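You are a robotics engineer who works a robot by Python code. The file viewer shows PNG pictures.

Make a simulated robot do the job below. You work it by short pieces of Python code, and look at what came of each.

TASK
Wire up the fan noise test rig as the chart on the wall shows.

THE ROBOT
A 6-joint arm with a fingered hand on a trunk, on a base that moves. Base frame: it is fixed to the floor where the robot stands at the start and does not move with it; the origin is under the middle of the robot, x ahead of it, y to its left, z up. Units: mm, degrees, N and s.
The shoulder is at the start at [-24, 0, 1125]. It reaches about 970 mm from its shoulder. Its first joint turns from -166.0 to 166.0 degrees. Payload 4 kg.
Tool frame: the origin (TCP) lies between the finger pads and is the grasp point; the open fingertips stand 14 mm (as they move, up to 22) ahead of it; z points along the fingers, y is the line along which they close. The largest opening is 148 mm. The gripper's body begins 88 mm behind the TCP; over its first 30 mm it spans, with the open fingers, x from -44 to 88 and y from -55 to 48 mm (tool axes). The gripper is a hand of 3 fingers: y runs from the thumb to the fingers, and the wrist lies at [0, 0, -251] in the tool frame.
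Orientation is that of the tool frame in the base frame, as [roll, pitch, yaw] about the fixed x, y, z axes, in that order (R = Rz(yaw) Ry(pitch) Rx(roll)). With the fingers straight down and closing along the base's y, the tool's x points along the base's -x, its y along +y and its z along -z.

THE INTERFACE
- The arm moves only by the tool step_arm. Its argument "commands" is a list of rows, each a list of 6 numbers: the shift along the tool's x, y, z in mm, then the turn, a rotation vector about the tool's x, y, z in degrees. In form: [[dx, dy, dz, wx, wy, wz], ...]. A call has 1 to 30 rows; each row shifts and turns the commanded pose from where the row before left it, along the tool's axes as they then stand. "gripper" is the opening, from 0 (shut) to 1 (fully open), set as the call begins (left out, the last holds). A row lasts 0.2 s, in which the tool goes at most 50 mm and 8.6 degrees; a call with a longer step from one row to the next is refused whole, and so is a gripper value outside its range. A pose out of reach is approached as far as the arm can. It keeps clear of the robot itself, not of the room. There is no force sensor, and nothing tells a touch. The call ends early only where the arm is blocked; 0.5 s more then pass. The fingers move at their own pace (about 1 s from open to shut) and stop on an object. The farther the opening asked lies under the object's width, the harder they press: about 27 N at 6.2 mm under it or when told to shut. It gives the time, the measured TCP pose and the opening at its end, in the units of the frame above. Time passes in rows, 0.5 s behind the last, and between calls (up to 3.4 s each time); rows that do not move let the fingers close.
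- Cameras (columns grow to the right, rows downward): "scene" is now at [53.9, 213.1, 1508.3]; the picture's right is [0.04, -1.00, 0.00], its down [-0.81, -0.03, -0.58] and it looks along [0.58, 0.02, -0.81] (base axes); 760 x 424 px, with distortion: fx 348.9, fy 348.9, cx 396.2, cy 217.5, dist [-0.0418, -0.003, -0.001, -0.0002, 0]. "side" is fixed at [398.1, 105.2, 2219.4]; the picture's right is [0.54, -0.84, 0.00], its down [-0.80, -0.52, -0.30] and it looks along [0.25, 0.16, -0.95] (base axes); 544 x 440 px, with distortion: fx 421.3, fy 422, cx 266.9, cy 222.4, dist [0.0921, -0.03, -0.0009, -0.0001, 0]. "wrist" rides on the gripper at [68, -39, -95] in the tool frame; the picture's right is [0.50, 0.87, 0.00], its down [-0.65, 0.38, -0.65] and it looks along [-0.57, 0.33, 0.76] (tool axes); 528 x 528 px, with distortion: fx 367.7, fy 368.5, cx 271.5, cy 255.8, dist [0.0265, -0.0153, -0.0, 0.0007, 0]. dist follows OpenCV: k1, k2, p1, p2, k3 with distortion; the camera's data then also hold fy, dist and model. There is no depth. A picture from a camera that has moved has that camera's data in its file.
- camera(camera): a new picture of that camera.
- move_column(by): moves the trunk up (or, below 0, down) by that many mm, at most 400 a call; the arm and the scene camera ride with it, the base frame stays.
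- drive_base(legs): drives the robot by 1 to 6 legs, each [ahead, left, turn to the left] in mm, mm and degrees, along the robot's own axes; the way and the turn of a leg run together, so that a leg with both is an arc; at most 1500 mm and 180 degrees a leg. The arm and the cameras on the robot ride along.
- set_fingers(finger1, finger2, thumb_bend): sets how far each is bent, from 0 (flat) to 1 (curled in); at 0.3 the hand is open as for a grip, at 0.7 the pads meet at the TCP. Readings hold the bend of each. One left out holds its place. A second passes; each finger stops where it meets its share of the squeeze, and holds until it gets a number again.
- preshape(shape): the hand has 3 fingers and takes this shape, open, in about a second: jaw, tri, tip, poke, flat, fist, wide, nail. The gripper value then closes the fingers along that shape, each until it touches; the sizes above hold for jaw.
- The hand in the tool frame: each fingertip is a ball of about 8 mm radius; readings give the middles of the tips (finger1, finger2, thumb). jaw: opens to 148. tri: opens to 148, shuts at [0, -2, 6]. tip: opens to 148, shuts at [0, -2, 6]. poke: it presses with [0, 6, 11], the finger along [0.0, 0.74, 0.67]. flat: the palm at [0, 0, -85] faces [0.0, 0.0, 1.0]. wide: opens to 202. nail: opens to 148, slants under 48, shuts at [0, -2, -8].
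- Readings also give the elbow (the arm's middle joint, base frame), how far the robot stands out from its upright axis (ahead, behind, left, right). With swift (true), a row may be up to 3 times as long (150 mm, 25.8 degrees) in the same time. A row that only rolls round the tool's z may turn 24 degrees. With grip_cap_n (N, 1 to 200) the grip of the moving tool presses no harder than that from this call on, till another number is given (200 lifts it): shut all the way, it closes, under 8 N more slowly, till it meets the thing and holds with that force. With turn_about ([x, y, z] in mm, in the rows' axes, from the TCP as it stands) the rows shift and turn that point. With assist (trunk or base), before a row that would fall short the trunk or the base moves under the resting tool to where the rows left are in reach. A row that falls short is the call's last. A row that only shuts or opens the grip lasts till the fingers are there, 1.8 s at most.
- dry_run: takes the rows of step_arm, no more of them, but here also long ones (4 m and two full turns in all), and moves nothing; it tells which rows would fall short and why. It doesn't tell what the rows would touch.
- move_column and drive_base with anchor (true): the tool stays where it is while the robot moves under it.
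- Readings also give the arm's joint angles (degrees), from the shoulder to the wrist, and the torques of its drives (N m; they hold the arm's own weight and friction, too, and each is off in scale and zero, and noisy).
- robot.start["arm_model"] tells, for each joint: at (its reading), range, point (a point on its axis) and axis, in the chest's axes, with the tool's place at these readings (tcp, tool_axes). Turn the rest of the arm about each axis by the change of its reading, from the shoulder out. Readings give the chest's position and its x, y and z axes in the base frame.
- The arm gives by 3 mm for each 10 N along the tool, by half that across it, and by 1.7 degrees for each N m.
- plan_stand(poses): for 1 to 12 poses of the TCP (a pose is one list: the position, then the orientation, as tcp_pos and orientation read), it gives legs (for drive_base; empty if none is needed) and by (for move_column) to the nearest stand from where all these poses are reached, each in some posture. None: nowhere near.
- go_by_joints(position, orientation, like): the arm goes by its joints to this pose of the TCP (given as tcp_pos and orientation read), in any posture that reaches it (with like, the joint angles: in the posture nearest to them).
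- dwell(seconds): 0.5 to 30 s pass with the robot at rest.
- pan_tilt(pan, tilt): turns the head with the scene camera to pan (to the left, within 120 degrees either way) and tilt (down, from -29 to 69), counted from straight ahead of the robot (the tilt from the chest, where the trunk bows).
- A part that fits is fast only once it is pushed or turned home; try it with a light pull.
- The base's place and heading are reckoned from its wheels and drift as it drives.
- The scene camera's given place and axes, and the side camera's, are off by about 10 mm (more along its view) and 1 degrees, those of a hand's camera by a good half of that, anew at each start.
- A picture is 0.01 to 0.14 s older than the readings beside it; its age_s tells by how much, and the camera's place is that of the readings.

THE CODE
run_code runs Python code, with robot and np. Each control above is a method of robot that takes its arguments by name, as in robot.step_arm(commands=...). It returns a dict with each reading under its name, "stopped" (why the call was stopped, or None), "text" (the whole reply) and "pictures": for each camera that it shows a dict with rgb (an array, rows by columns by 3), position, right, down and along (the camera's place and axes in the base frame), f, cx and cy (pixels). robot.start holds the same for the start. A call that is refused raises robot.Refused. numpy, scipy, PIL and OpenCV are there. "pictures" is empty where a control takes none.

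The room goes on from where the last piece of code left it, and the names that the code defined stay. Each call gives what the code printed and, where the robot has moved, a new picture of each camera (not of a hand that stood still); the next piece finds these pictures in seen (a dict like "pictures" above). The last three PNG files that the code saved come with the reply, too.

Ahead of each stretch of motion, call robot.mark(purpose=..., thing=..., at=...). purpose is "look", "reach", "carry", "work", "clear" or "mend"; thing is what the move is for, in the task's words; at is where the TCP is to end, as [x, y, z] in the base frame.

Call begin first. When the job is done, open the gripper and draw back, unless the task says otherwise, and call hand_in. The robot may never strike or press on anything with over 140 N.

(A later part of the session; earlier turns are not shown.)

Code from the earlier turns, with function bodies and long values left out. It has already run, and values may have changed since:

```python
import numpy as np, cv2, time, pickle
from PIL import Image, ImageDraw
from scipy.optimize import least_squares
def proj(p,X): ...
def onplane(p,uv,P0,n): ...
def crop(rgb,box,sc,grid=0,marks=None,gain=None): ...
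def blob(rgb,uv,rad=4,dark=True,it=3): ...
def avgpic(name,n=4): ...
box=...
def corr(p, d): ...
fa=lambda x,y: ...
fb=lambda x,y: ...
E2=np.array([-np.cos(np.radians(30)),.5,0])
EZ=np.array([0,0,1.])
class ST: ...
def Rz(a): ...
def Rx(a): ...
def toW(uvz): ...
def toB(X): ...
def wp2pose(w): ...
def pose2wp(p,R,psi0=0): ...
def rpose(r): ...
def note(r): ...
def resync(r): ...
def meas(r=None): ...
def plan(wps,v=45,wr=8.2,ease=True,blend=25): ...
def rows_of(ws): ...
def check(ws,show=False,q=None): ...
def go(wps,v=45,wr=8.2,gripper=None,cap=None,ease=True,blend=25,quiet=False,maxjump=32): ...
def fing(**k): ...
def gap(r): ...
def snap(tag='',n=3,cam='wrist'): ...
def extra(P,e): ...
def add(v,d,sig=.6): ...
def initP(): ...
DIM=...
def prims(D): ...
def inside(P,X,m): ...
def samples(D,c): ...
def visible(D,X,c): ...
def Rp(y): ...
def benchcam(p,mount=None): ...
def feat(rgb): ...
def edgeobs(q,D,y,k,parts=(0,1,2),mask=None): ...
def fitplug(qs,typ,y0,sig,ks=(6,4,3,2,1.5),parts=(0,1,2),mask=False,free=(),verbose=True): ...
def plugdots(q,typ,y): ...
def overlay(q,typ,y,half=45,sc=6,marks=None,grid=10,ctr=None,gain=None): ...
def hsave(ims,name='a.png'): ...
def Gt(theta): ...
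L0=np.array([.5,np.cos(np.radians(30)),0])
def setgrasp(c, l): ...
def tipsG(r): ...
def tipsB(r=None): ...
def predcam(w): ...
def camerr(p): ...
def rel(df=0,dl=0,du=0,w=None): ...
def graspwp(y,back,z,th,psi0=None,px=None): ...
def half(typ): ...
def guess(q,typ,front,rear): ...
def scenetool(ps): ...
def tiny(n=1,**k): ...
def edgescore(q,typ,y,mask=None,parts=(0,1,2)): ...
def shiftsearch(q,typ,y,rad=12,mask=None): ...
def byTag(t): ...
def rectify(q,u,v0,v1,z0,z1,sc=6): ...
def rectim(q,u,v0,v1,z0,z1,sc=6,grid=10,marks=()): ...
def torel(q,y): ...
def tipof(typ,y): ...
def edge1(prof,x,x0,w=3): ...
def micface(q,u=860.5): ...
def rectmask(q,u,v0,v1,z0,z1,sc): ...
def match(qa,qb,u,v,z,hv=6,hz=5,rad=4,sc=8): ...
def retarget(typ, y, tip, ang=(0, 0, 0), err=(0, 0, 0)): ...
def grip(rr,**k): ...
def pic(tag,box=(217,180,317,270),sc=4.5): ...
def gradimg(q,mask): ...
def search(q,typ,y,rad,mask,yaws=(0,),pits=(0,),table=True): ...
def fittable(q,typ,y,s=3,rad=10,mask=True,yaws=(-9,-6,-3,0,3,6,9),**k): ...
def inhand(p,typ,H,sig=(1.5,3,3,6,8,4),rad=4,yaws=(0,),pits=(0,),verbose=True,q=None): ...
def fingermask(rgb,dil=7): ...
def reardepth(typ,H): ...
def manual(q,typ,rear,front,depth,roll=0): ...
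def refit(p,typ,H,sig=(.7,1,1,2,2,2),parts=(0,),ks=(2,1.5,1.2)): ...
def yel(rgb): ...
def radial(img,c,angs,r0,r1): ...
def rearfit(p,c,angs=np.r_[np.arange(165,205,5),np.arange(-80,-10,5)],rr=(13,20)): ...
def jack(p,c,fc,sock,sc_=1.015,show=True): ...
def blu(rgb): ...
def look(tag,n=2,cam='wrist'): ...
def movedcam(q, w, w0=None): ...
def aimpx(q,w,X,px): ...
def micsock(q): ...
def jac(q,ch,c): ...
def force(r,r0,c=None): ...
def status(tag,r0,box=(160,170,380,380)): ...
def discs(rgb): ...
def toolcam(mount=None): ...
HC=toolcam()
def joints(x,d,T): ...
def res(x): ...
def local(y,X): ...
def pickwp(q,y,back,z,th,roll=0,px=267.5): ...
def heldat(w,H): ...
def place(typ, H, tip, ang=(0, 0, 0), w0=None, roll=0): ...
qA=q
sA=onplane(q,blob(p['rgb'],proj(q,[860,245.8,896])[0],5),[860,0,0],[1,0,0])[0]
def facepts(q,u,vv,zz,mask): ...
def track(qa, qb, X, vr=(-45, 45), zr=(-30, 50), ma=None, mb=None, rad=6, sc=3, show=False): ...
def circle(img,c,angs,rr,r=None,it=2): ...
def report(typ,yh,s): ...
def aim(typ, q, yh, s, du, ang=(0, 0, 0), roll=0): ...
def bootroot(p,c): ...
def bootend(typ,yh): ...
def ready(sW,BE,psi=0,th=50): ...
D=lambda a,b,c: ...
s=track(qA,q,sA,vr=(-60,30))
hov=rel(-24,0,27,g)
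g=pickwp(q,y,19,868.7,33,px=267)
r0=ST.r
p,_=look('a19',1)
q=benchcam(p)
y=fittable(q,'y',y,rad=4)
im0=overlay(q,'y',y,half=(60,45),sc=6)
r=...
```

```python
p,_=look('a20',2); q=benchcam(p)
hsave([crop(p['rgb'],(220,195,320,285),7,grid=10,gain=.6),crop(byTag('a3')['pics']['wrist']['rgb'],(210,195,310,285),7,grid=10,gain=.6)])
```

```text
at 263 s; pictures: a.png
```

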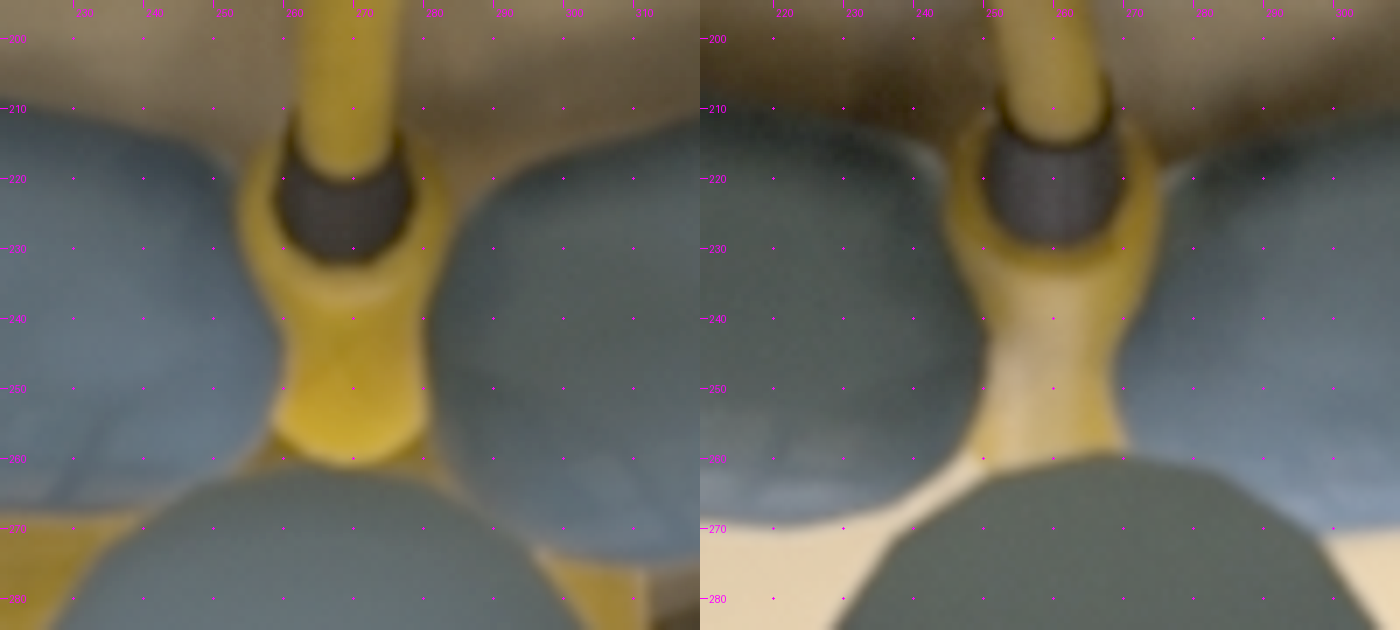

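```python
w=np.array([814,243,904.5,0,36,0]); robot.mark(purpose='carry',thing='yellow plug to METER MIC',at=wp2pose(w+[16,0,0,0,0,0])[0].tolist())
r=go([ST.w+[0,0,.5,0,4,0],ST.w+[-2,0,9,0,4,0],w],v=[3,6,12],wr=5,blend=5); print(tipsG(r).ravel(),gap(r))
p,_=look('a21',4); q=benchcam(p); s=track(qA,q,sA,vr=(-60,30))
crop(p['rgb'],(235,190,305,275),11,grid=10,gain=.7,marks=proj(q,s)).save('a.png')
```

```text
t 264.9 8 rows; at [814.  243.  904.5   0.   36.    0. ] err [ 2.2   0.63  2.24  0.   -0.01  0.15] q [-26.3, 24.2, 0.0, 80.6, -34.3, 34.6, -13.4]
[ -7.93  14.86  -4.8  -19.56  -0.48 -46.1   -3.09  -5.95  -3.  ] 5.442014830700963
track [-2.26  0.41] ncc 0.66 area 764
at 265 s; pictures: scene, wrist, side, a.png
```

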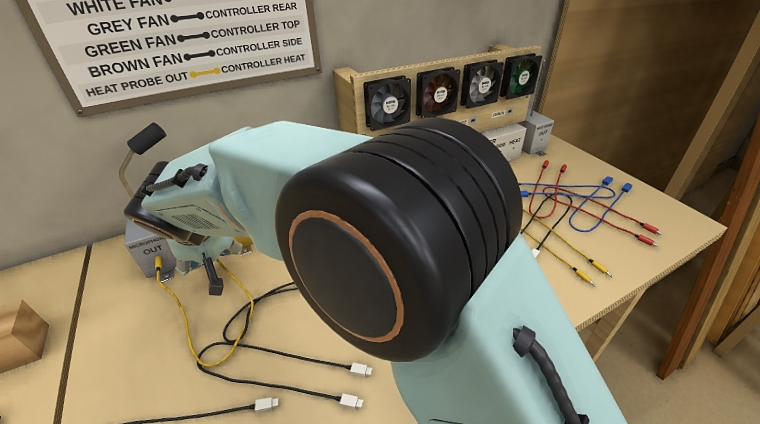

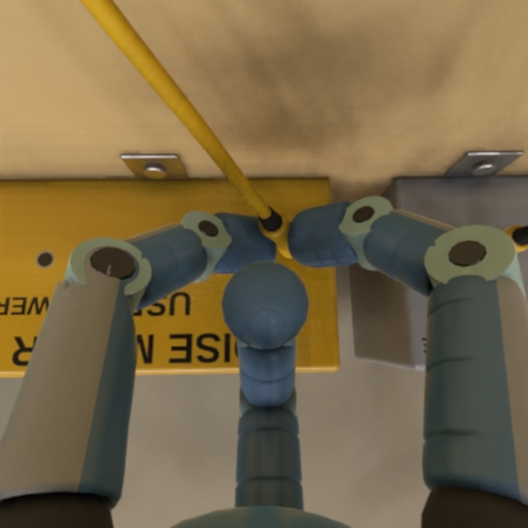

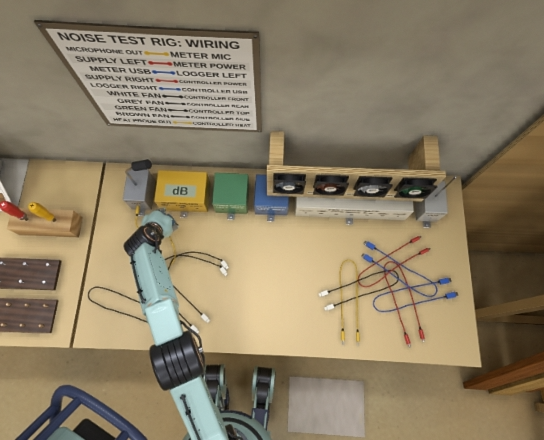

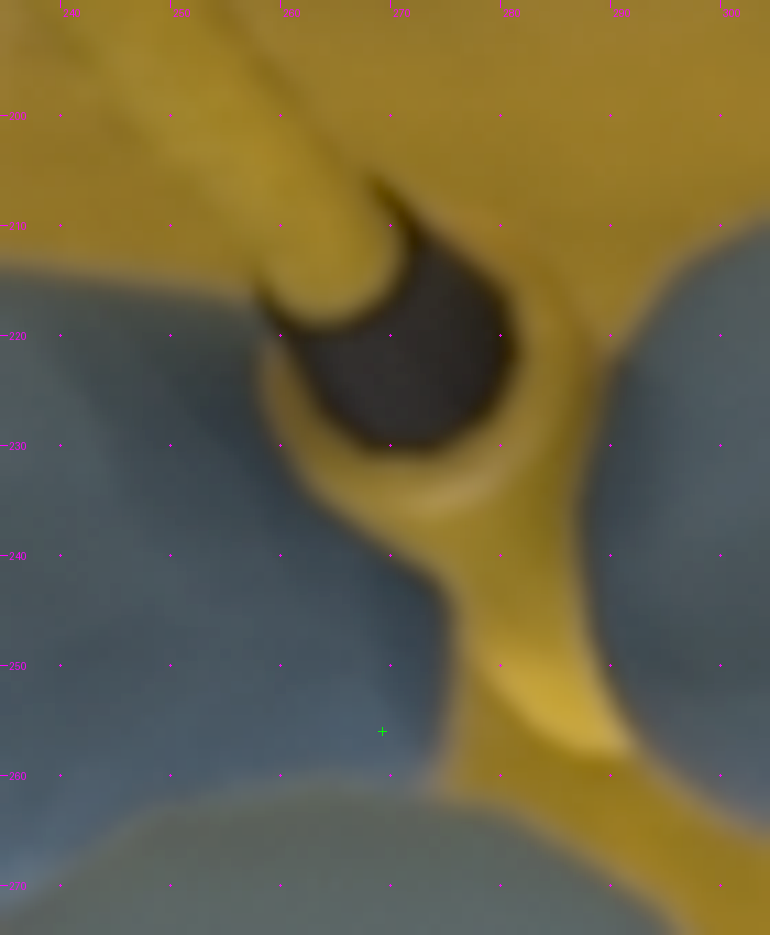

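```python
def held_y(p,q,c,fc,ba=np.arange(-20,150,8),fa=np.arange(88,150,5),dep=None):
    g=-(p['rgb'].astype(np.float32)[...,:2].sum(2)); b,E1=circle(g,c,ba,(7,13.5))
    Yl=cv2.GaussianBlur(p['rgb'].astype(np.float32),(0,0),.5); fr,E=circle(Yl[...,0]+Yl[...,1],fc,fa,(9,16),r=12.6)
    d=115*10.52/b[2] if dep is None else dep; print('boot',b,'depth %.1f'%(115*10.52/b[2]),'front',fr[:2])
    e=(fr[:2]-b[:2]); return manual(q,'y',b[:2]+e*.02,fr[:2],d)
yh=held_y(p,q,(271.5,221),(289.5,245.5),dep=114.5); report('y',yh,s); im0=overlay(q,'y',yh,half=(35,40),sc=8,gain=.7,marks=proj(q,s))
w1=aim('y',q,yh,s,-6); print(ST.w,w1); H=torel(q,yh)
r=go([w1],v=5,wr=4); r0=r
p,_=look('a22',4); q=benchcam(p); s=track(qA,q,sA,vr=(-60,30))
yh=held_y(p,q,(271.5,221),(289.5,245.5),dep=114.5); report('y',yh,s)
hsave([im0,overlay(q,'y',yh,half=(35,40),sc=8,gain=.7,marks=proj(q,s))])
```

```text
boot [271.46 220.96  10.25] depth 118.0 front [290.88 245.57]
plug [834.24 251.95 898.2   14.74   1.2    0.  ] tip-socket [-12.99  11.8    2.22]
[814.  243.  904.5   0.   36.    0. ] [818.95 239.2  902.66 -14.8   34.67  -0.  ]
t 266.3 6 rows; at [818.95 239.2  902.66 -14.8   34.67  -0.  ] err [ 1.5  -0.69  1.88 -0.25  0.11 -0.16] q [-28.7, 28.5, 0.0, 73.4, -40.3, 46.2, 3.8]
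track [-2.09  0.39] ncc 0.90 area 1383
boot [269.4  219.3   10.44] depth 115.9 front [293.04 246.53]
plug [841.15 244.12 895.58   2.67   2.04   0.  ] tip-socket [-5.67  1.05 -0.19]
at 266 s; pictures: scene, wrist, side, a.png
```

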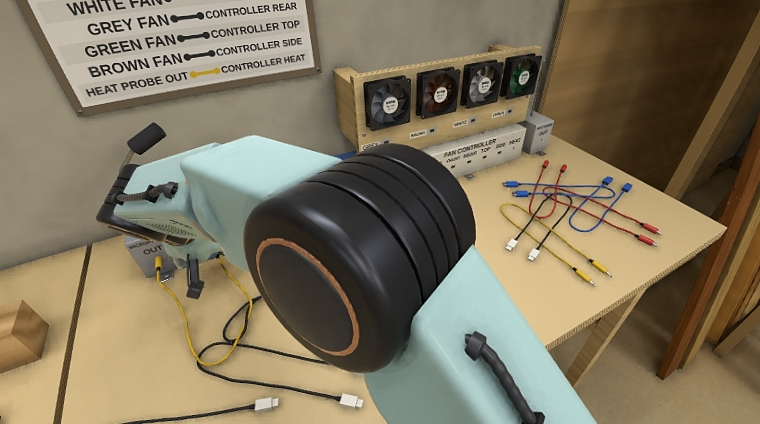

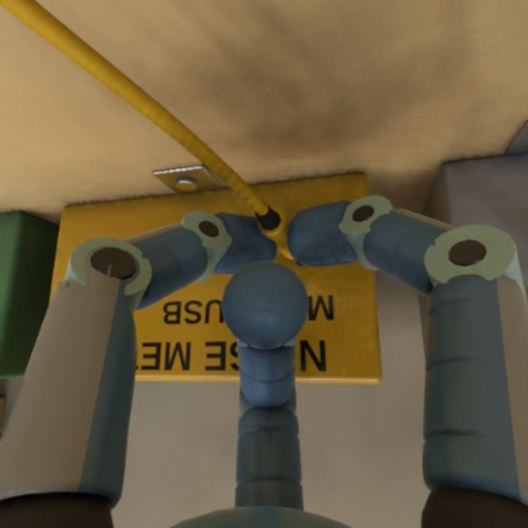

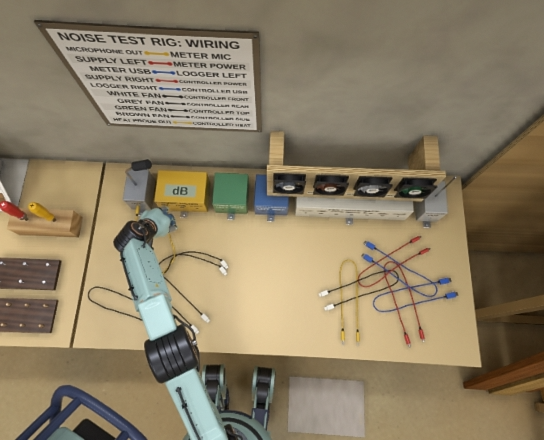

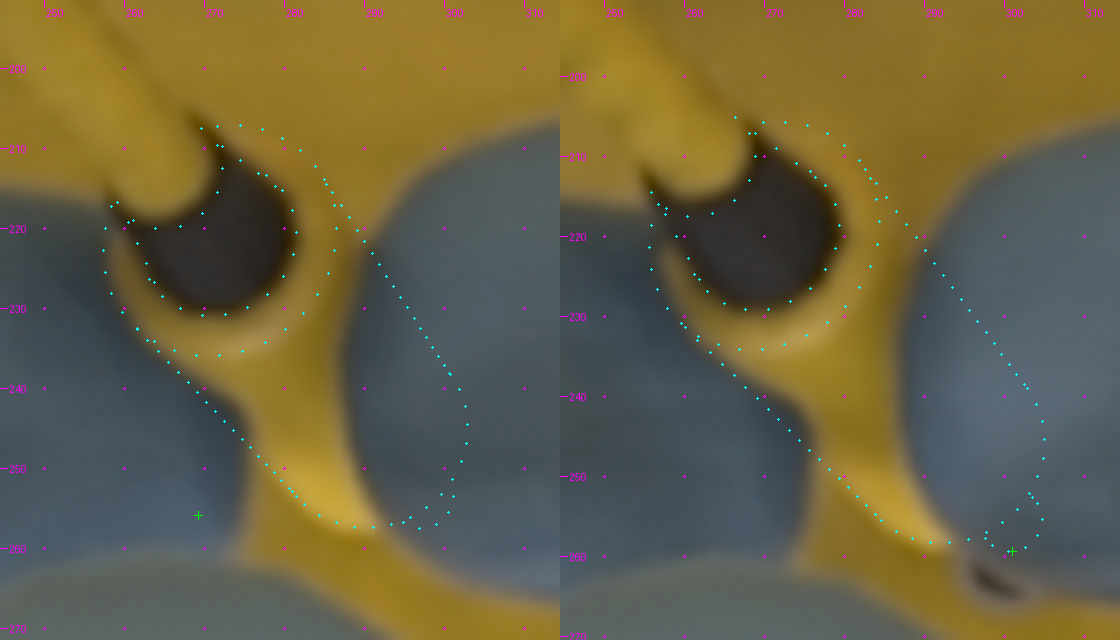

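```python
def onface(q,s,u): d=s-q['position']; return q['position']+d*(u-q['position'][0])/d[0]
s2=onface(q,s,858.8); report('y',yh,s2)
w1=aim('y',q,yh,s2,-2.5,ang=(1,1,0)); w2=w1+[7.5,0,-.5,0,0,0]; print(ST.w,w1,w2)
robot.mark(purpose='work',thing='yellow plug into METER MIC',at=wp2pose(w2)[0].tolist())
r=go([w1,w2],v=[2,2],wr=2,blend=4); print(force(r,r0)[0],tipsG(r).ravel())
p,_=look('a23',4); q=benchcam(p); s=track(qA,q,sA,vr=(-60,30)); s2=onface(q,s,858.8)
yh=held_y(p,q,(269,215),(292,244)); report('y',yh,s2)
hsave([overlay(q,'y',yh,half=(35,40),sc=8,gain=.7,marks=proj(q,s))])
```

```text
plug [841.15 244.12 895.58   2.67   2.04   0.  ] tip-socket [-4.47  0.84 -0.48]
[818.95 239.2  902.66 -14.8   34.67  -0.  ] [820.78 238.53 903.82 -16.7   33.56   0.  ] [828.28 238.53 903.32 -16.7   33.56   0.  ]
t 268.0 7 rows; at [828.28 238.53 903.32 -16.7   33.56   0.  ] err [-0.21 -0.26  1.52 -0.19 -0.01  0.17] q [-28.2, 30.5, 0.0, 68.9, -37.6, 49.2, 2.2]
[3.02 0.97 0.04] [ -9.64  13.3   -3.7  -19.56  -0.48 -46.1   -3.09  -5.95  -3.  ]
track [-3.07  0.8 ] ncc 0.90 area 1301
boot [272.63 215.71  10.48] depth 115.4 front [290.54 244.31]
plug [848.84 241.16 895.29  -3.17   1.13   0.  ] tip-socket [ 3.22 -2.52 -1.43]
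at 268 s; pictures: scene, wrist, side, a.png
```

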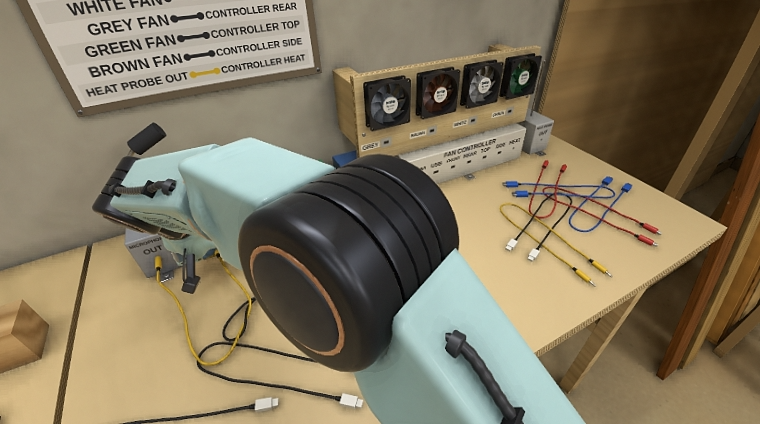

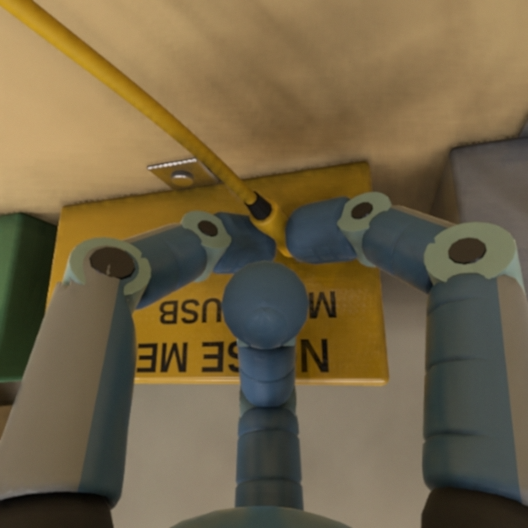

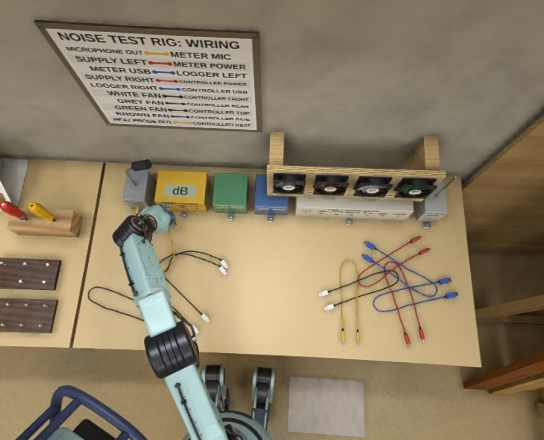

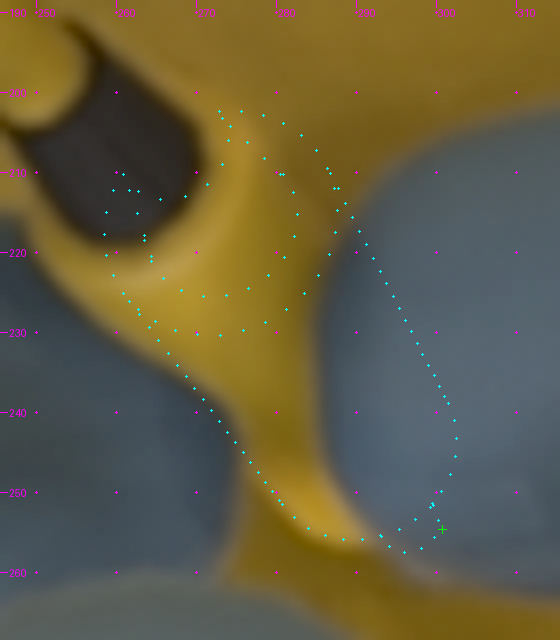

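```python
yh=held_y(p,q,(261,209.5),(290.5,244)); report('y',yh,s2)
hsave([overlay(q,'y',yh,half=(38,42),sc=9,gain=.7,marks=proj(q,s))])
```

```text
boot [260.4  208.8   10.73] depth 112.7 front [290.49 244.28]
plug [844.68 242.16 896.6    4.05   5.84   0.  ] tip-socket [-1.02  0.13  0.96]
at 268 s; pictures: a.png
```

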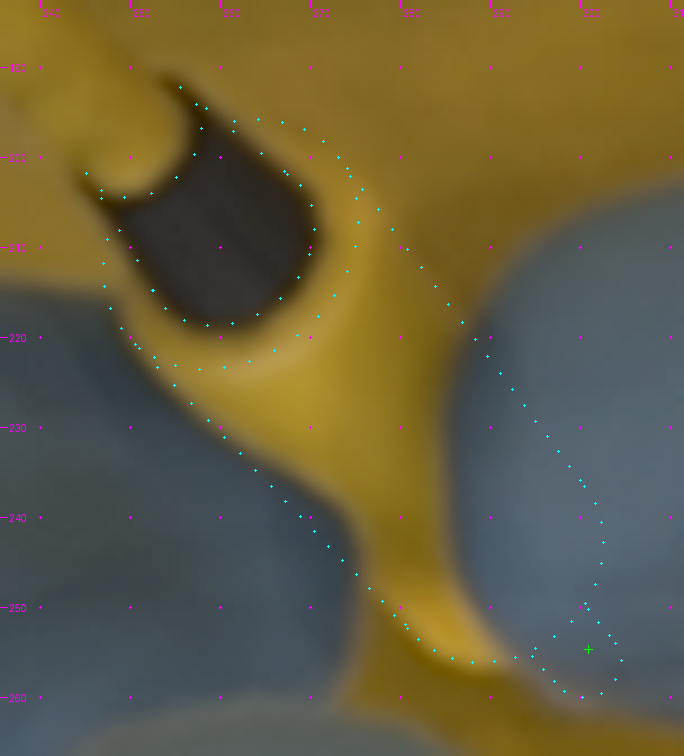

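```python
r=go([ST.w+[1.5,2.3,3,0,0,0]],v=2); print(force(r,r0)[0],tipsG(r).ravel())
p,_=look('a24',4); q=benchcam(p); s=track(qA,q,sA,vr=(-60,30)); s2=onface(q,s,858.8)
yh=held_y(p,q,(260,208),(287,240)); report('y',yh,s2)
hsave([overlay(q,'y',yh,half=(38,42),sc=9,gain=.7,marks=proj(q,s))])
```

```text
t 269.1 4 rows; at [829.78 240.83 906.32 -16.7   33.56   0.  ] err [ 1.63 -1.06  2.02 -0.19 -0.01  0.17] q [-28.4, 30.7, 0.0, 68.2, -37.4, 49.7, 1.9]
[2.25 1.14 0.34] [ -9.45  15.04  -4.   -19.56  -0.48 -46.1   -3.09  -5.95  -3.  ]
track [-3.1   0.85] ncc 0.83 area 1218
boot [260.74 209.01  10.8 ] depth 112.0 front [287.17 240.64]
plug [845.03 242.8  897.25   1.31   2.38   0.  ] tip-socket [-0.59  0.16  0.74]
at 269 s; pictures: scene, wrist, side, a.png
```

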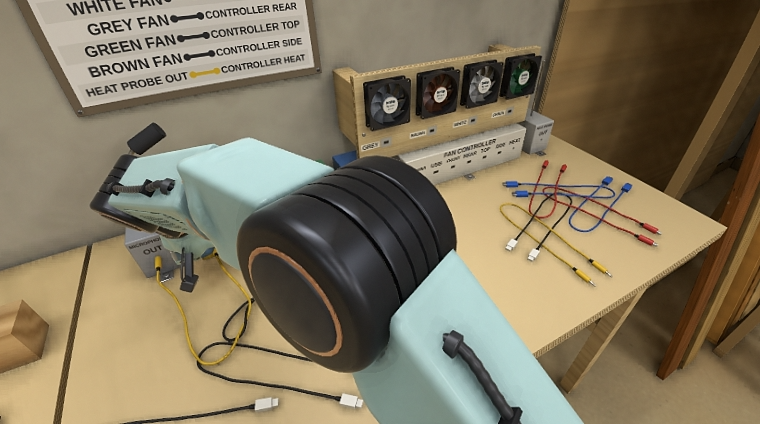

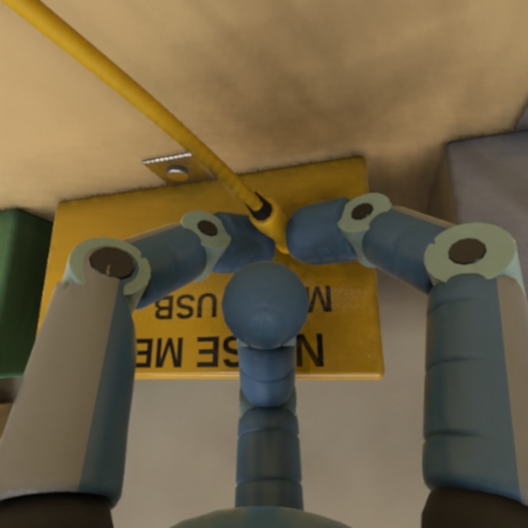

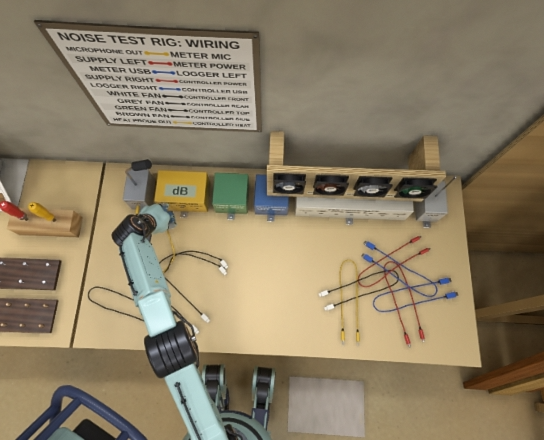

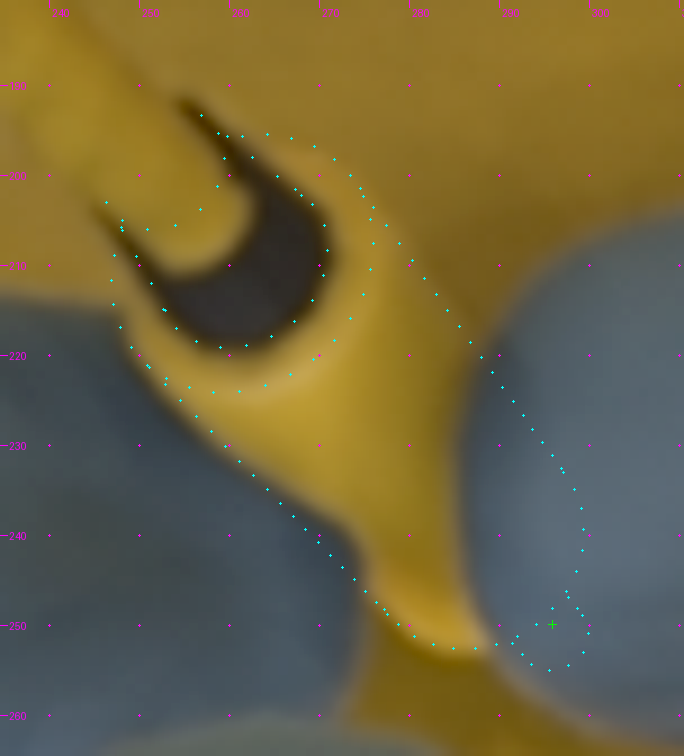

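```python
import os
ps=avgpic('scene',3); Image.fromarray(ps['rgb']).resize((1520,848),Image.LANCZOS).save('s.png')
pd=avgpic('side',3); Image.fromarray(pd['rgb']).resize((1088,880),Image.LANCZOS).save('d.png')
pw=avgpic('wrist',3); Image.fromarray(pw['rgb']).resize((1056,1056),Image.LANCZOS).save('w.png')
import dis
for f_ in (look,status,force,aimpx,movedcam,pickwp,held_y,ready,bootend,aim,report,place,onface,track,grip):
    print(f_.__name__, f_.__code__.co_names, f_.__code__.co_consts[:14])
```

```text
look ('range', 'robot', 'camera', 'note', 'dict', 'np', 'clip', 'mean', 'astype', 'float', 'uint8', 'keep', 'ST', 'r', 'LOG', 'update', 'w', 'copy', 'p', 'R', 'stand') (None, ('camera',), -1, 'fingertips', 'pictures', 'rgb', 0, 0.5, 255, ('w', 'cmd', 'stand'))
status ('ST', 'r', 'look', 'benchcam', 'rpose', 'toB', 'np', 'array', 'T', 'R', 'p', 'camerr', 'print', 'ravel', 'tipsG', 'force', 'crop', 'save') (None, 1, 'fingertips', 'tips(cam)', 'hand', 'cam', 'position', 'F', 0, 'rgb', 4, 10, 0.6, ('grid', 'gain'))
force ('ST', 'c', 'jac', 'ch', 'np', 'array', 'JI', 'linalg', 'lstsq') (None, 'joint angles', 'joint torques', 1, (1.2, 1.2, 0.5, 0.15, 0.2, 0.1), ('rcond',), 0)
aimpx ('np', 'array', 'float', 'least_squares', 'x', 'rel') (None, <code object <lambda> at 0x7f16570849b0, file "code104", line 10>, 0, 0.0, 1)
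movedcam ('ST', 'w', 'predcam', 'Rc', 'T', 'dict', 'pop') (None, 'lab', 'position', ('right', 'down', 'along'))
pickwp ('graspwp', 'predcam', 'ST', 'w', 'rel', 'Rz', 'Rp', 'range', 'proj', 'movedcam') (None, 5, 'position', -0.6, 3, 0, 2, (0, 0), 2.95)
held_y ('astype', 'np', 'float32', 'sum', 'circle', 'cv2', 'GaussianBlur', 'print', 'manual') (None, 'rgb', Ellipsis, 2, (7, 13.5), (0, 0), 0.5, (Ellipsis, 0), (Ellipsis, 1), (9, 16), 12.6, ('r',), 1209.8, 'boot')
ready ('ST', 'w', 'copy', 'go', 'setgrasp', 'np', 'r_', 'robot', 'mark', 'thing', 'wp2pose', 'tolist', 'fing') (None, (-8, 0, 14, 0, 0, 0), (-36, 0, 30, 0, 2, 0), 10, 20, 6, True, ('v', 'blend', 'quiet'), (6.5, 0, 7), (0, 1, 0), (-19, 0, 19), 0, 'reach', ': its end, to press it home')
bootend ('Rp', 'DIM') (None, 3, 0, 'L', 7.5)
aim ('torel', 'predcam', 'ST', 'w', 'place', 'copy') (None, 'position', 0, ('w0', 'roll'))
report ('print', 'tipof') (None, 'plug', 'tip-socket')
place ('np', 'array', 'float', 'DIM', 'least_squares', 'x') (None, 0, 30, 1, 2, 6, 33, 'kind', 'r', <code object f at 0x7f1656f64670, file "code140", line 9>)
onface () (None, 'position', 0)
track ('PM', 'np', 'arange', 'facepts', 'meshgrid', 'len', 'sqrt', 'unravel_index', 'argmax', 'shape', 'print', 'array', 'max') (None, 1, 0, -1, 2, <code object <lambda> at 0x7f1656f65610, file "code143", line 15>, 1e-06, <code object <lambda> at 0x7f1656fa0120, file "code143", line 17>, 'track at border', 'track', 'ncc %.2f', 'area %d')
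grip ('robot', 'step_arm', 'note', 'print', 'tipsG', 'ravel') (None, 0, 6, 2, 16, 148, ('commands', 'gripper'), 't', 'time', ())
at 269 s; pictures: s.png, d.png, w.png
```

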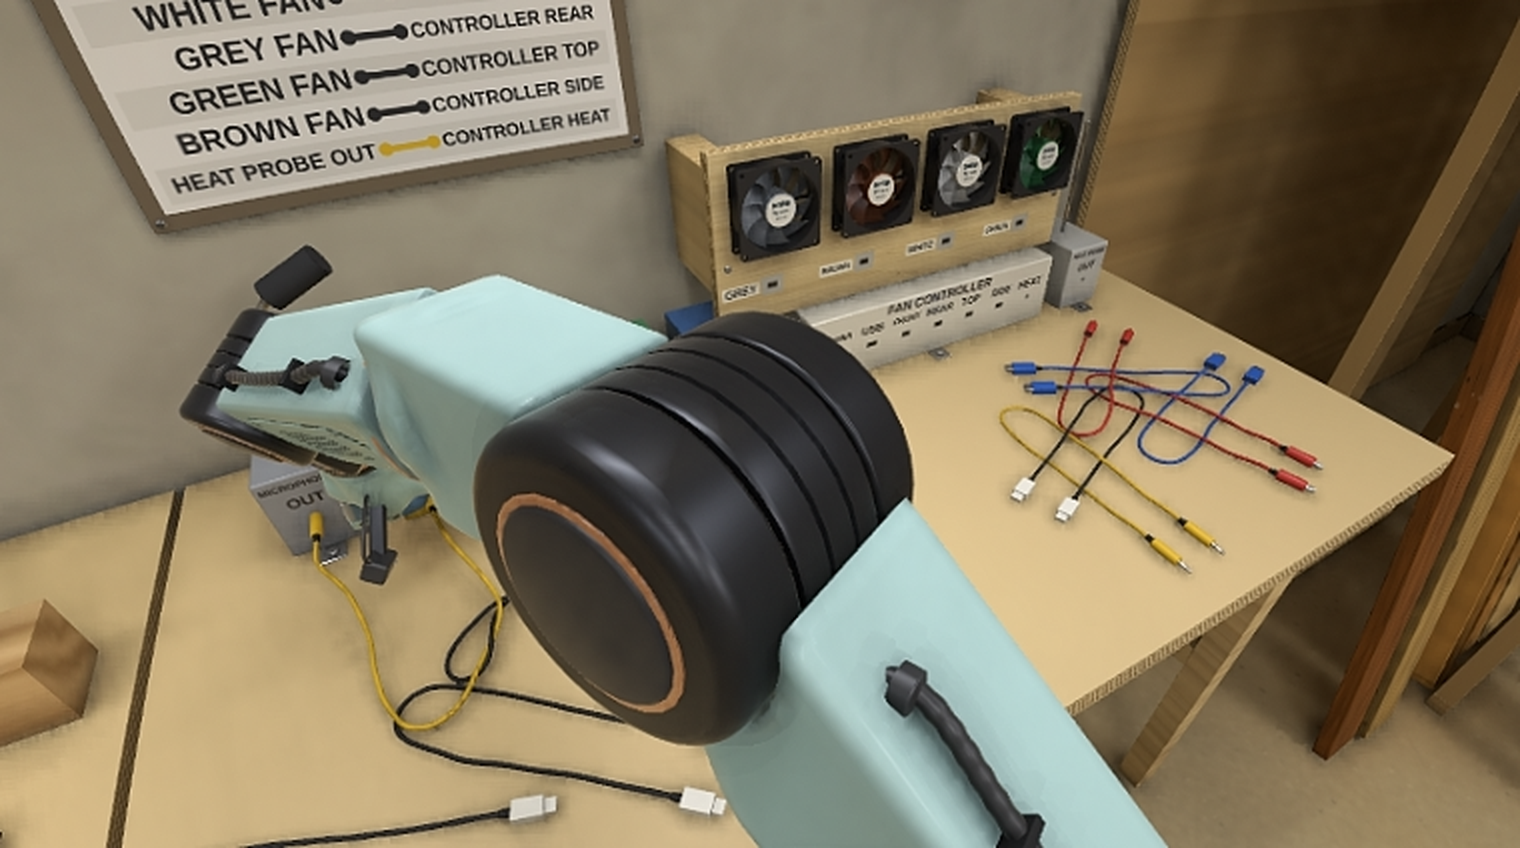

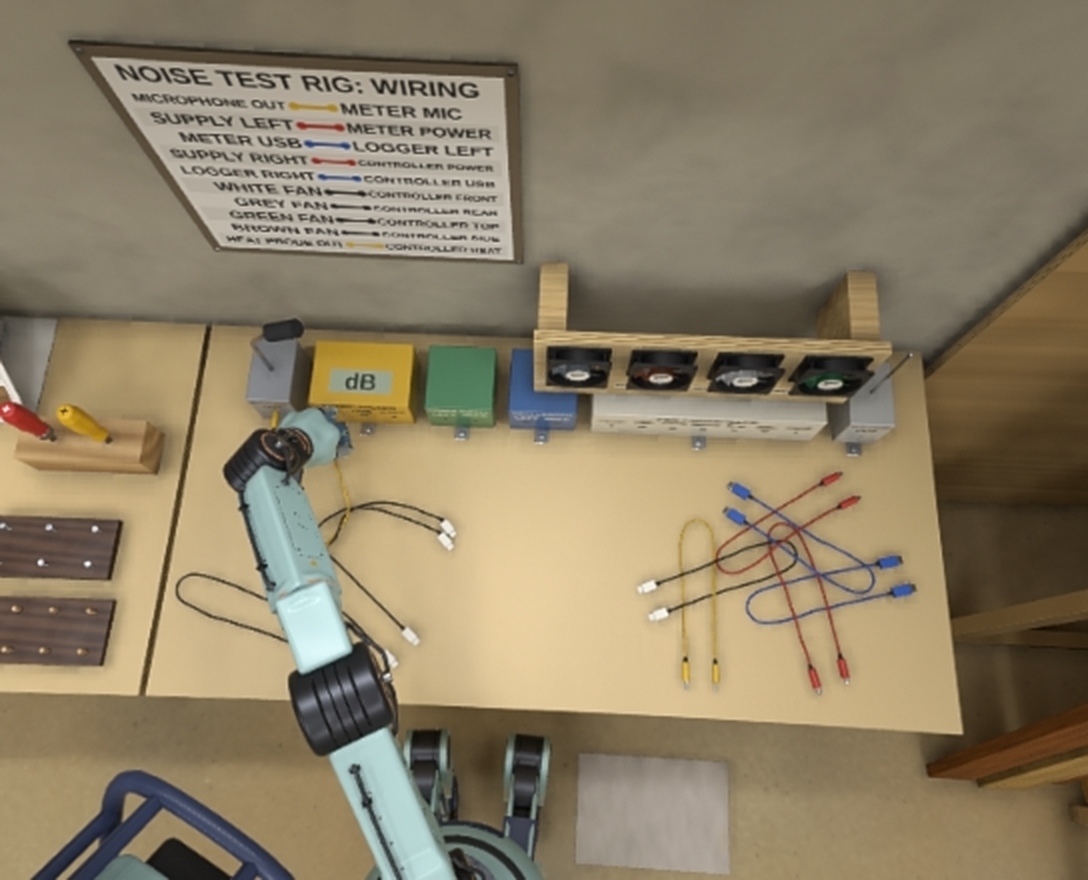

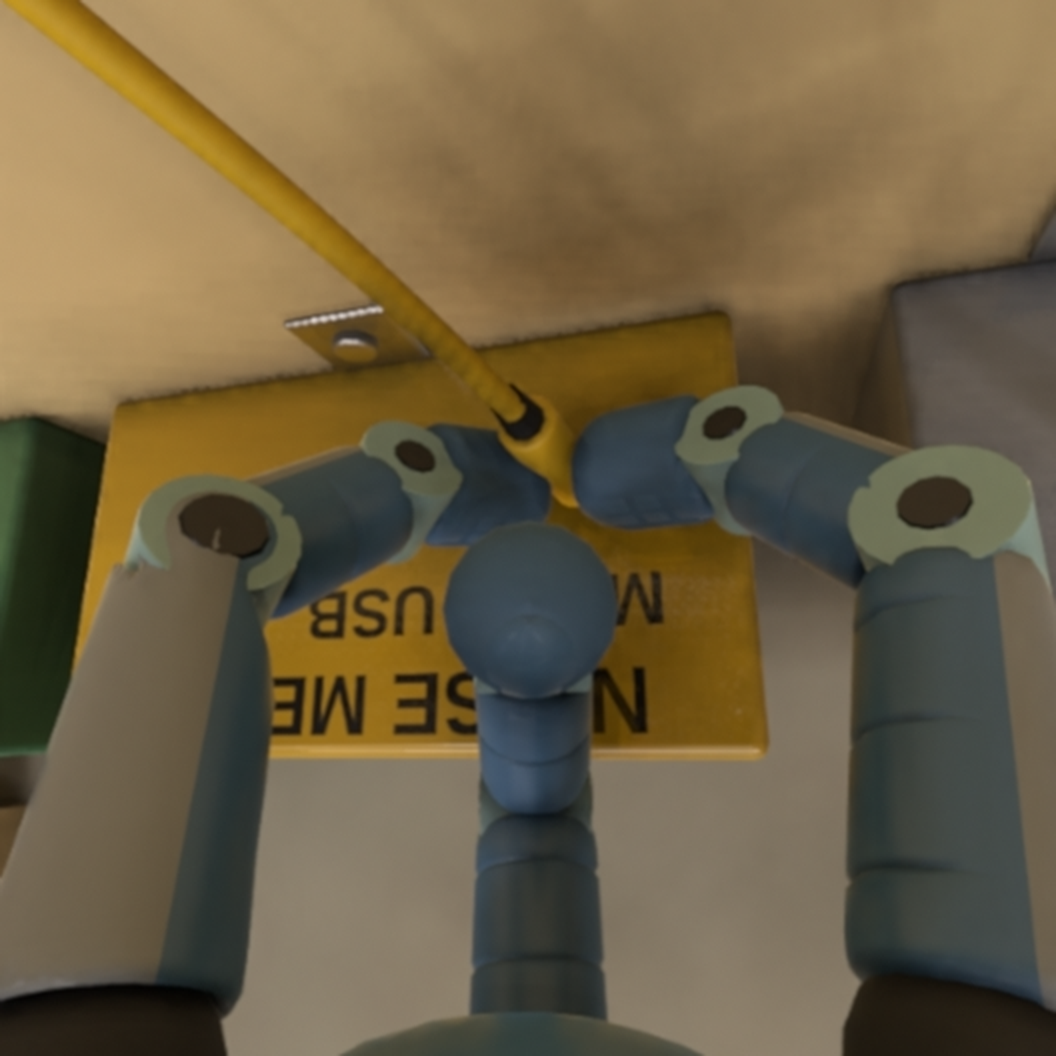

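```python
robot.mark(purpose='clear',thing='yellow plug in METER MIC',at=ST.p.tolist())
fing(finger1=0.58,thumb_bend=0.56)
p,r=look('a25',3); q=benchcam(p)
d=track(qA,q,sA,vr=(-60,30)); print(d, sA)
crop(p['rgb'],(200,160,340,300),7,10,None,0.7).save('a.png')
```

```text
bend [0.63, 1.0, 0.62] tips [-12.29  22.11   0.1  -19.56  -0.48 -46.1   -8.73 -14.13  -2.3 ] gap 20.5 
track [-2.48  0.32] ncc 0.91 area 1152
[860.   243.3  896.17] [860.   245.78 895.85]
at 270 s; pictures: scene, wrist, side, a.png
```

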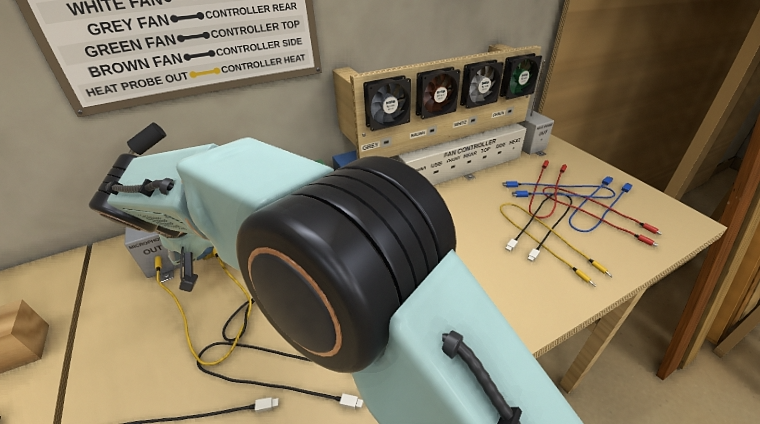

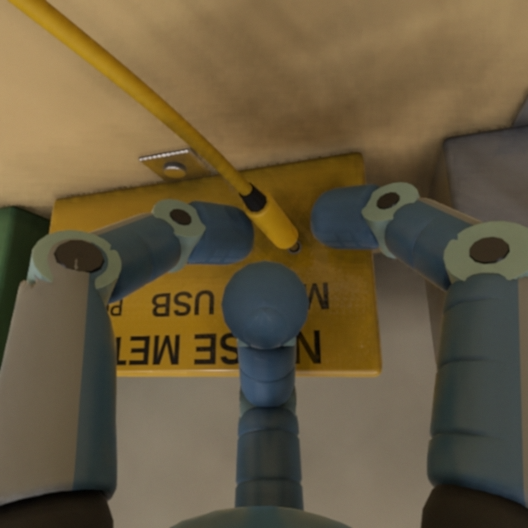

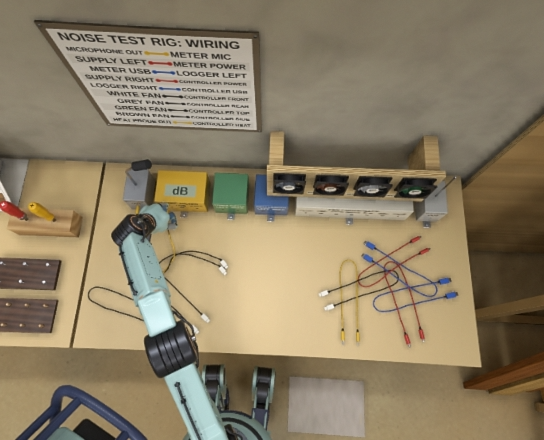

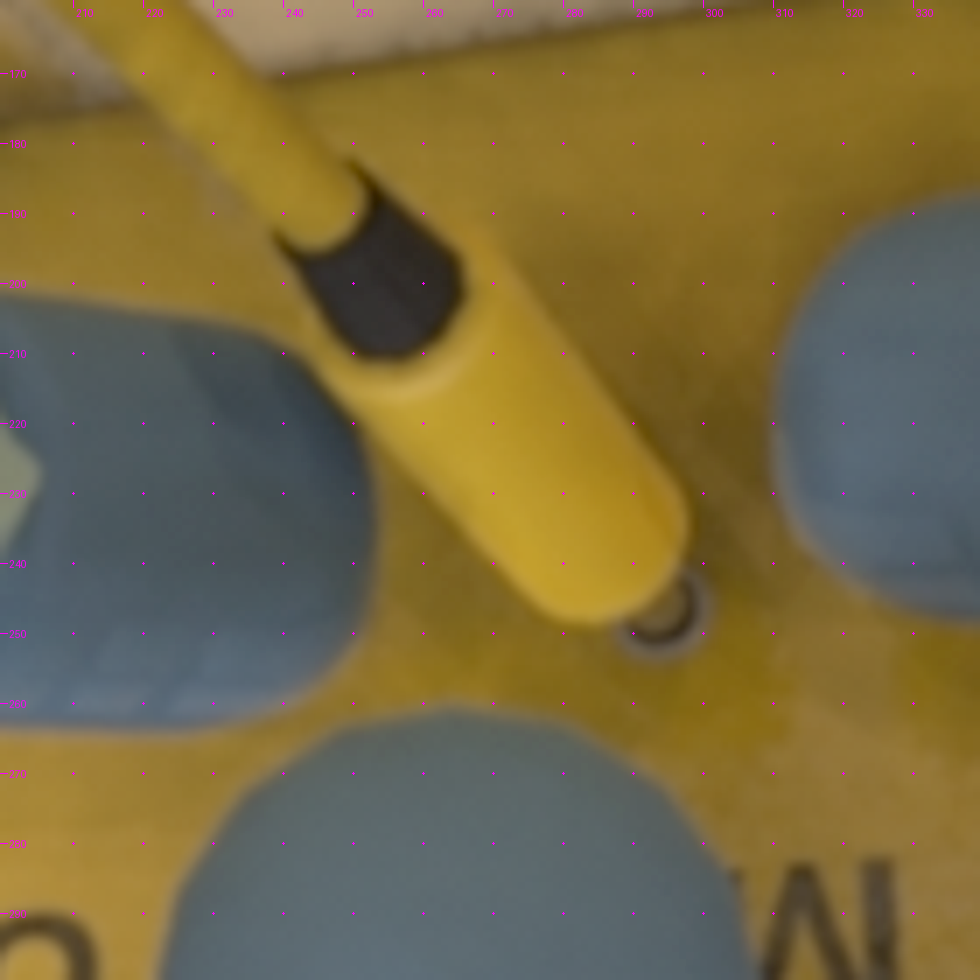

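```python
hc=blob(p['rgb'],(293.5,246.5),4)
s=onplane(q,[(293.4,246.3)],np.array([859.,0,0]),np.array([1.,0,0]))[0]; print('hole',s)
yh=held_y(p,q,(254.5,200),(285,235.5)); print(yh, tipof('y',yh))
# constrain: axis passes through hole
def through(q,s,bootpx,frontpx,typ='y'):
    L=DIM[typ]['L']
    def f(x):
        e=Rp(np.r_[0,0,0,x[1],x[2],0])[:,0]; F=s-e*x[0]; B=F-e*L
        return np.r_[proj(q,F)[0]-frontpx,proj(q,B)[0]-bootpx]
    r=least_squares(f,[12,0,0]); x=r.x; e=Rp(np.r_[0,0,0,x[1],x[2],0])[:,0]; print('gap,yaw,pitch',x,'res',r.fun)
    return np.r_[s-e*x[0],x[1],x[2],0]
y2=through(q,s,(254.6,200),(285,235.7)); print(y2)
hsave([overlay(q,'y',yh,50,7),overlay(q,'y',y2,50,7)])
print(camerr(p), tipsB())
```

```text
hole [859.   243.22 896.5 ]
boot [254.98 200.38  10.93] depth 110.7 front [283.75 235.87]
[845.17 242.9  896.39   2.03   4.07   0.  ] [858.32 243.36 897.32]
gap,yaw,pitch [10.8   4.05  5.93] res [-0.27  0.23  0.06 -0.05]
[848.28 242.47 895.38   4.05   5.93   0.  ]
[ 3.2  -0.26  1.69] [[835.27 262.27 897.2 ]
 [798.51 249.71 931.68]
 [826.42 227.09 901.17]]
at 270 s; pictures: a.png
```

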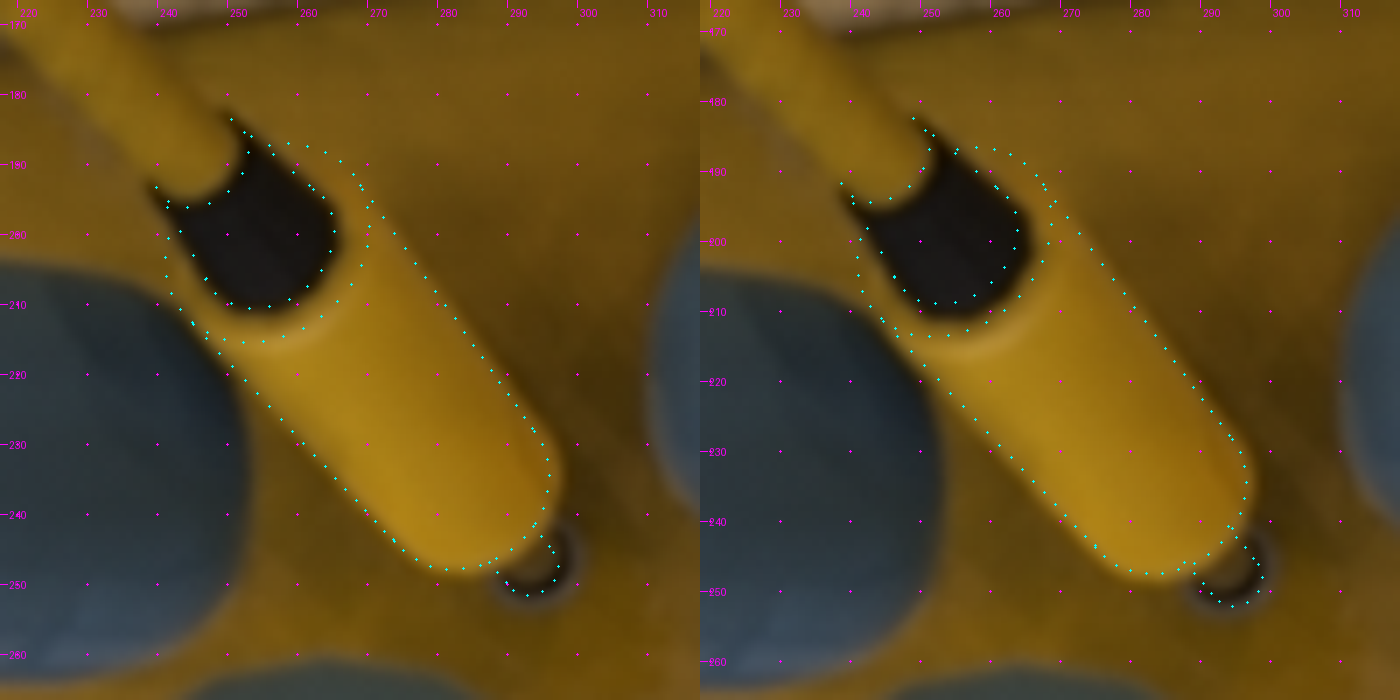

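```python
M3=np.array([E2,L0,EZ]).T
def tipspx(p,r,q=None):
    q=q or benchcam(p); t=toolcam()
    T=np.array(r['fingertips']); return proj(t,T), (T-t['position'])@t['along']
try:
    t=toolcam(); print({k:(v if np.size(v)<6 else '') for k,v in t.items()})
except Exception as e: print(e)
uv,dep=tipspx(p,r); print(uv,dep)
box=(180,160,380,300); im=crop(p['rgb'],box,6,10,None,0.7); dr=ImageDraw.Draw(im)
for (u,v),d_ in zip(uv,dep):
    R_=368*8/d_*6; X=(u-box[0]+.5)*6; Y=(v-box[1]+.5)*6; dr.ellipse([X-R_,Y-R_,X+R_,Y+R_],outline=(0,255,0))
im.save('a.png')
print(HC if 'HC' in globals() else None, ST.mount)
```

```text
{'position': array([-87.94,   1.11, -98.83]), 'right': array([ 0.01,  1.  , -0.01]), 'down': array([ 0.75, -0.01, -0.66]), 'along': array([0.66, 0.  , 0.75]), 'f': 367.7, 'cx': 271.5, 'cy': 255.8, 'fy': 368.5, 'dist': array([ 0.03, -0.02, -0.  ,  0.  ,  0.  ]), 'model': 'radial', 'age_s': 0.11, 'rgb': ''}
Traceback (most recent call last):
  File "code169", line 9, in <module>
    uv,dep=tipspx(p,r); print(uv,dep)
           ~~~~~~^^^^^
  File "code169", line 5, in tipspx
    T=np.array(r['fingertips']); return proj(t,T), (T-t['position'])@t['along']
               ~^^^^^^^^^^^^^^
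KeyError: 'fingertips'
at 270 s; pictures: none, as the robot has not moved
```

```python
print(r.keys(), ST.r.keys())
t=toolcam(); T=tipsG(ST.r); uv=proj(t,T); dep=(T-t['position'])@t['along']; print(T,uv,dep)
box=(180,160,380,300); im=crop(p['rgb'],box,6,10,None,0.7); dr=ImageDraw.Draw(im)
for (u,v),d_ in zip(uv,dep):
    R_=368*8/d_*6; X=(u-box[0]+.5)*6; Y=(v-box[1]+.5)*6; dr.ellipse([X-R_,Y-R_,X+R_,Y+R_],outline=(0,255,0))
im.save('a.png')
print(HC if 'HC' in globals() else None, ST.mount)
```

```text
dict_keys(['stopped', 'text', 'taken', 'pictures']) dict_keys(['stopped', 'text', 'time', 'tcp_pos', 'orientation', 'width', 'shape', 'bend', 'fingertips', 'joint angles', 'joint torques', 'elbow', 'trunk travel left (down, up)', 'robot x, y, heading', 'stands out', 'chest position', 'chest axes', 'head pan, tilt', 'pictures'])
[[-12.29  22.11   0.1 ]
 [-19.56  -0.48 -46.1 ]
 [ -8.73 -14.13  -2.3 ]] [[332.33 231.02]
 [264.27 329.01]
 [225.38 244.84]] [124.33  84.69 124.76]
{'position': array([-87.94,   1.11, -98.83]), 'right': array([ 0.01,  1.  , -0.01]), 'down': array([ 0.75, -0.01, -0.66]), 'along': array([0.66, 0.  , 0.75]), 'f': 367.7, 'cx': 271.5, 'cy': 255.8, 'fy': 368.5, 'dist': array([ 0.03, -0.02, -0.  ,  0.  ,  0.  ]), 'model': 'radial', 'age_s': 0.11, 'rgb': array([[[196, 166, 119],
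        [196, 166, 119],
        [196, 167, 120],
        ...,
        [213, 181, 135],
        [213, 183, 136],
        [214, 184, 137]],

       [[199, 168, 122],
        [198, 168, 121],
        [197, 168, 121],
        ...,
        [212, 181, 134],
        [214, 184, 137],
        [213, 183, 135]],

       [[198, 168, 121],
        [198, 167, 121],
        [198, 168, 121],
        ...,
        [213, 182, 135],
        [214, 183, 136],
        [213, 183, 135]],

       ...,

       [[ 27,  25,  25],
        [ 26,  24,  23],
        [ 27,  24,  23],
        ...,
        [ 41,  37,  36],
        [ 41,  38,  35],
        [ 40,  37,  35]],

       [[ 27,  26,  25],
        [ 27,  25,  24],
        [ 28,  25,  23],
        ...,
        [ 41,  38,  36],
        [ 42,  39,  36],
        [ 40,  38,  36]],

       [[ 28,  27,  26],
        [ 29,  27,  25],
        [ 29,  26,  25],
        ...,
        [ 41,  38,  36],
        [ 41,  39,  36],
        [ 41,  39,  38]]], shape=(528, 528, 3), dtype=uint8)} [ 0.94 -4.98 -8.97 -0.3   0.09  0.49]
at 270 s; pictures: a.png
```

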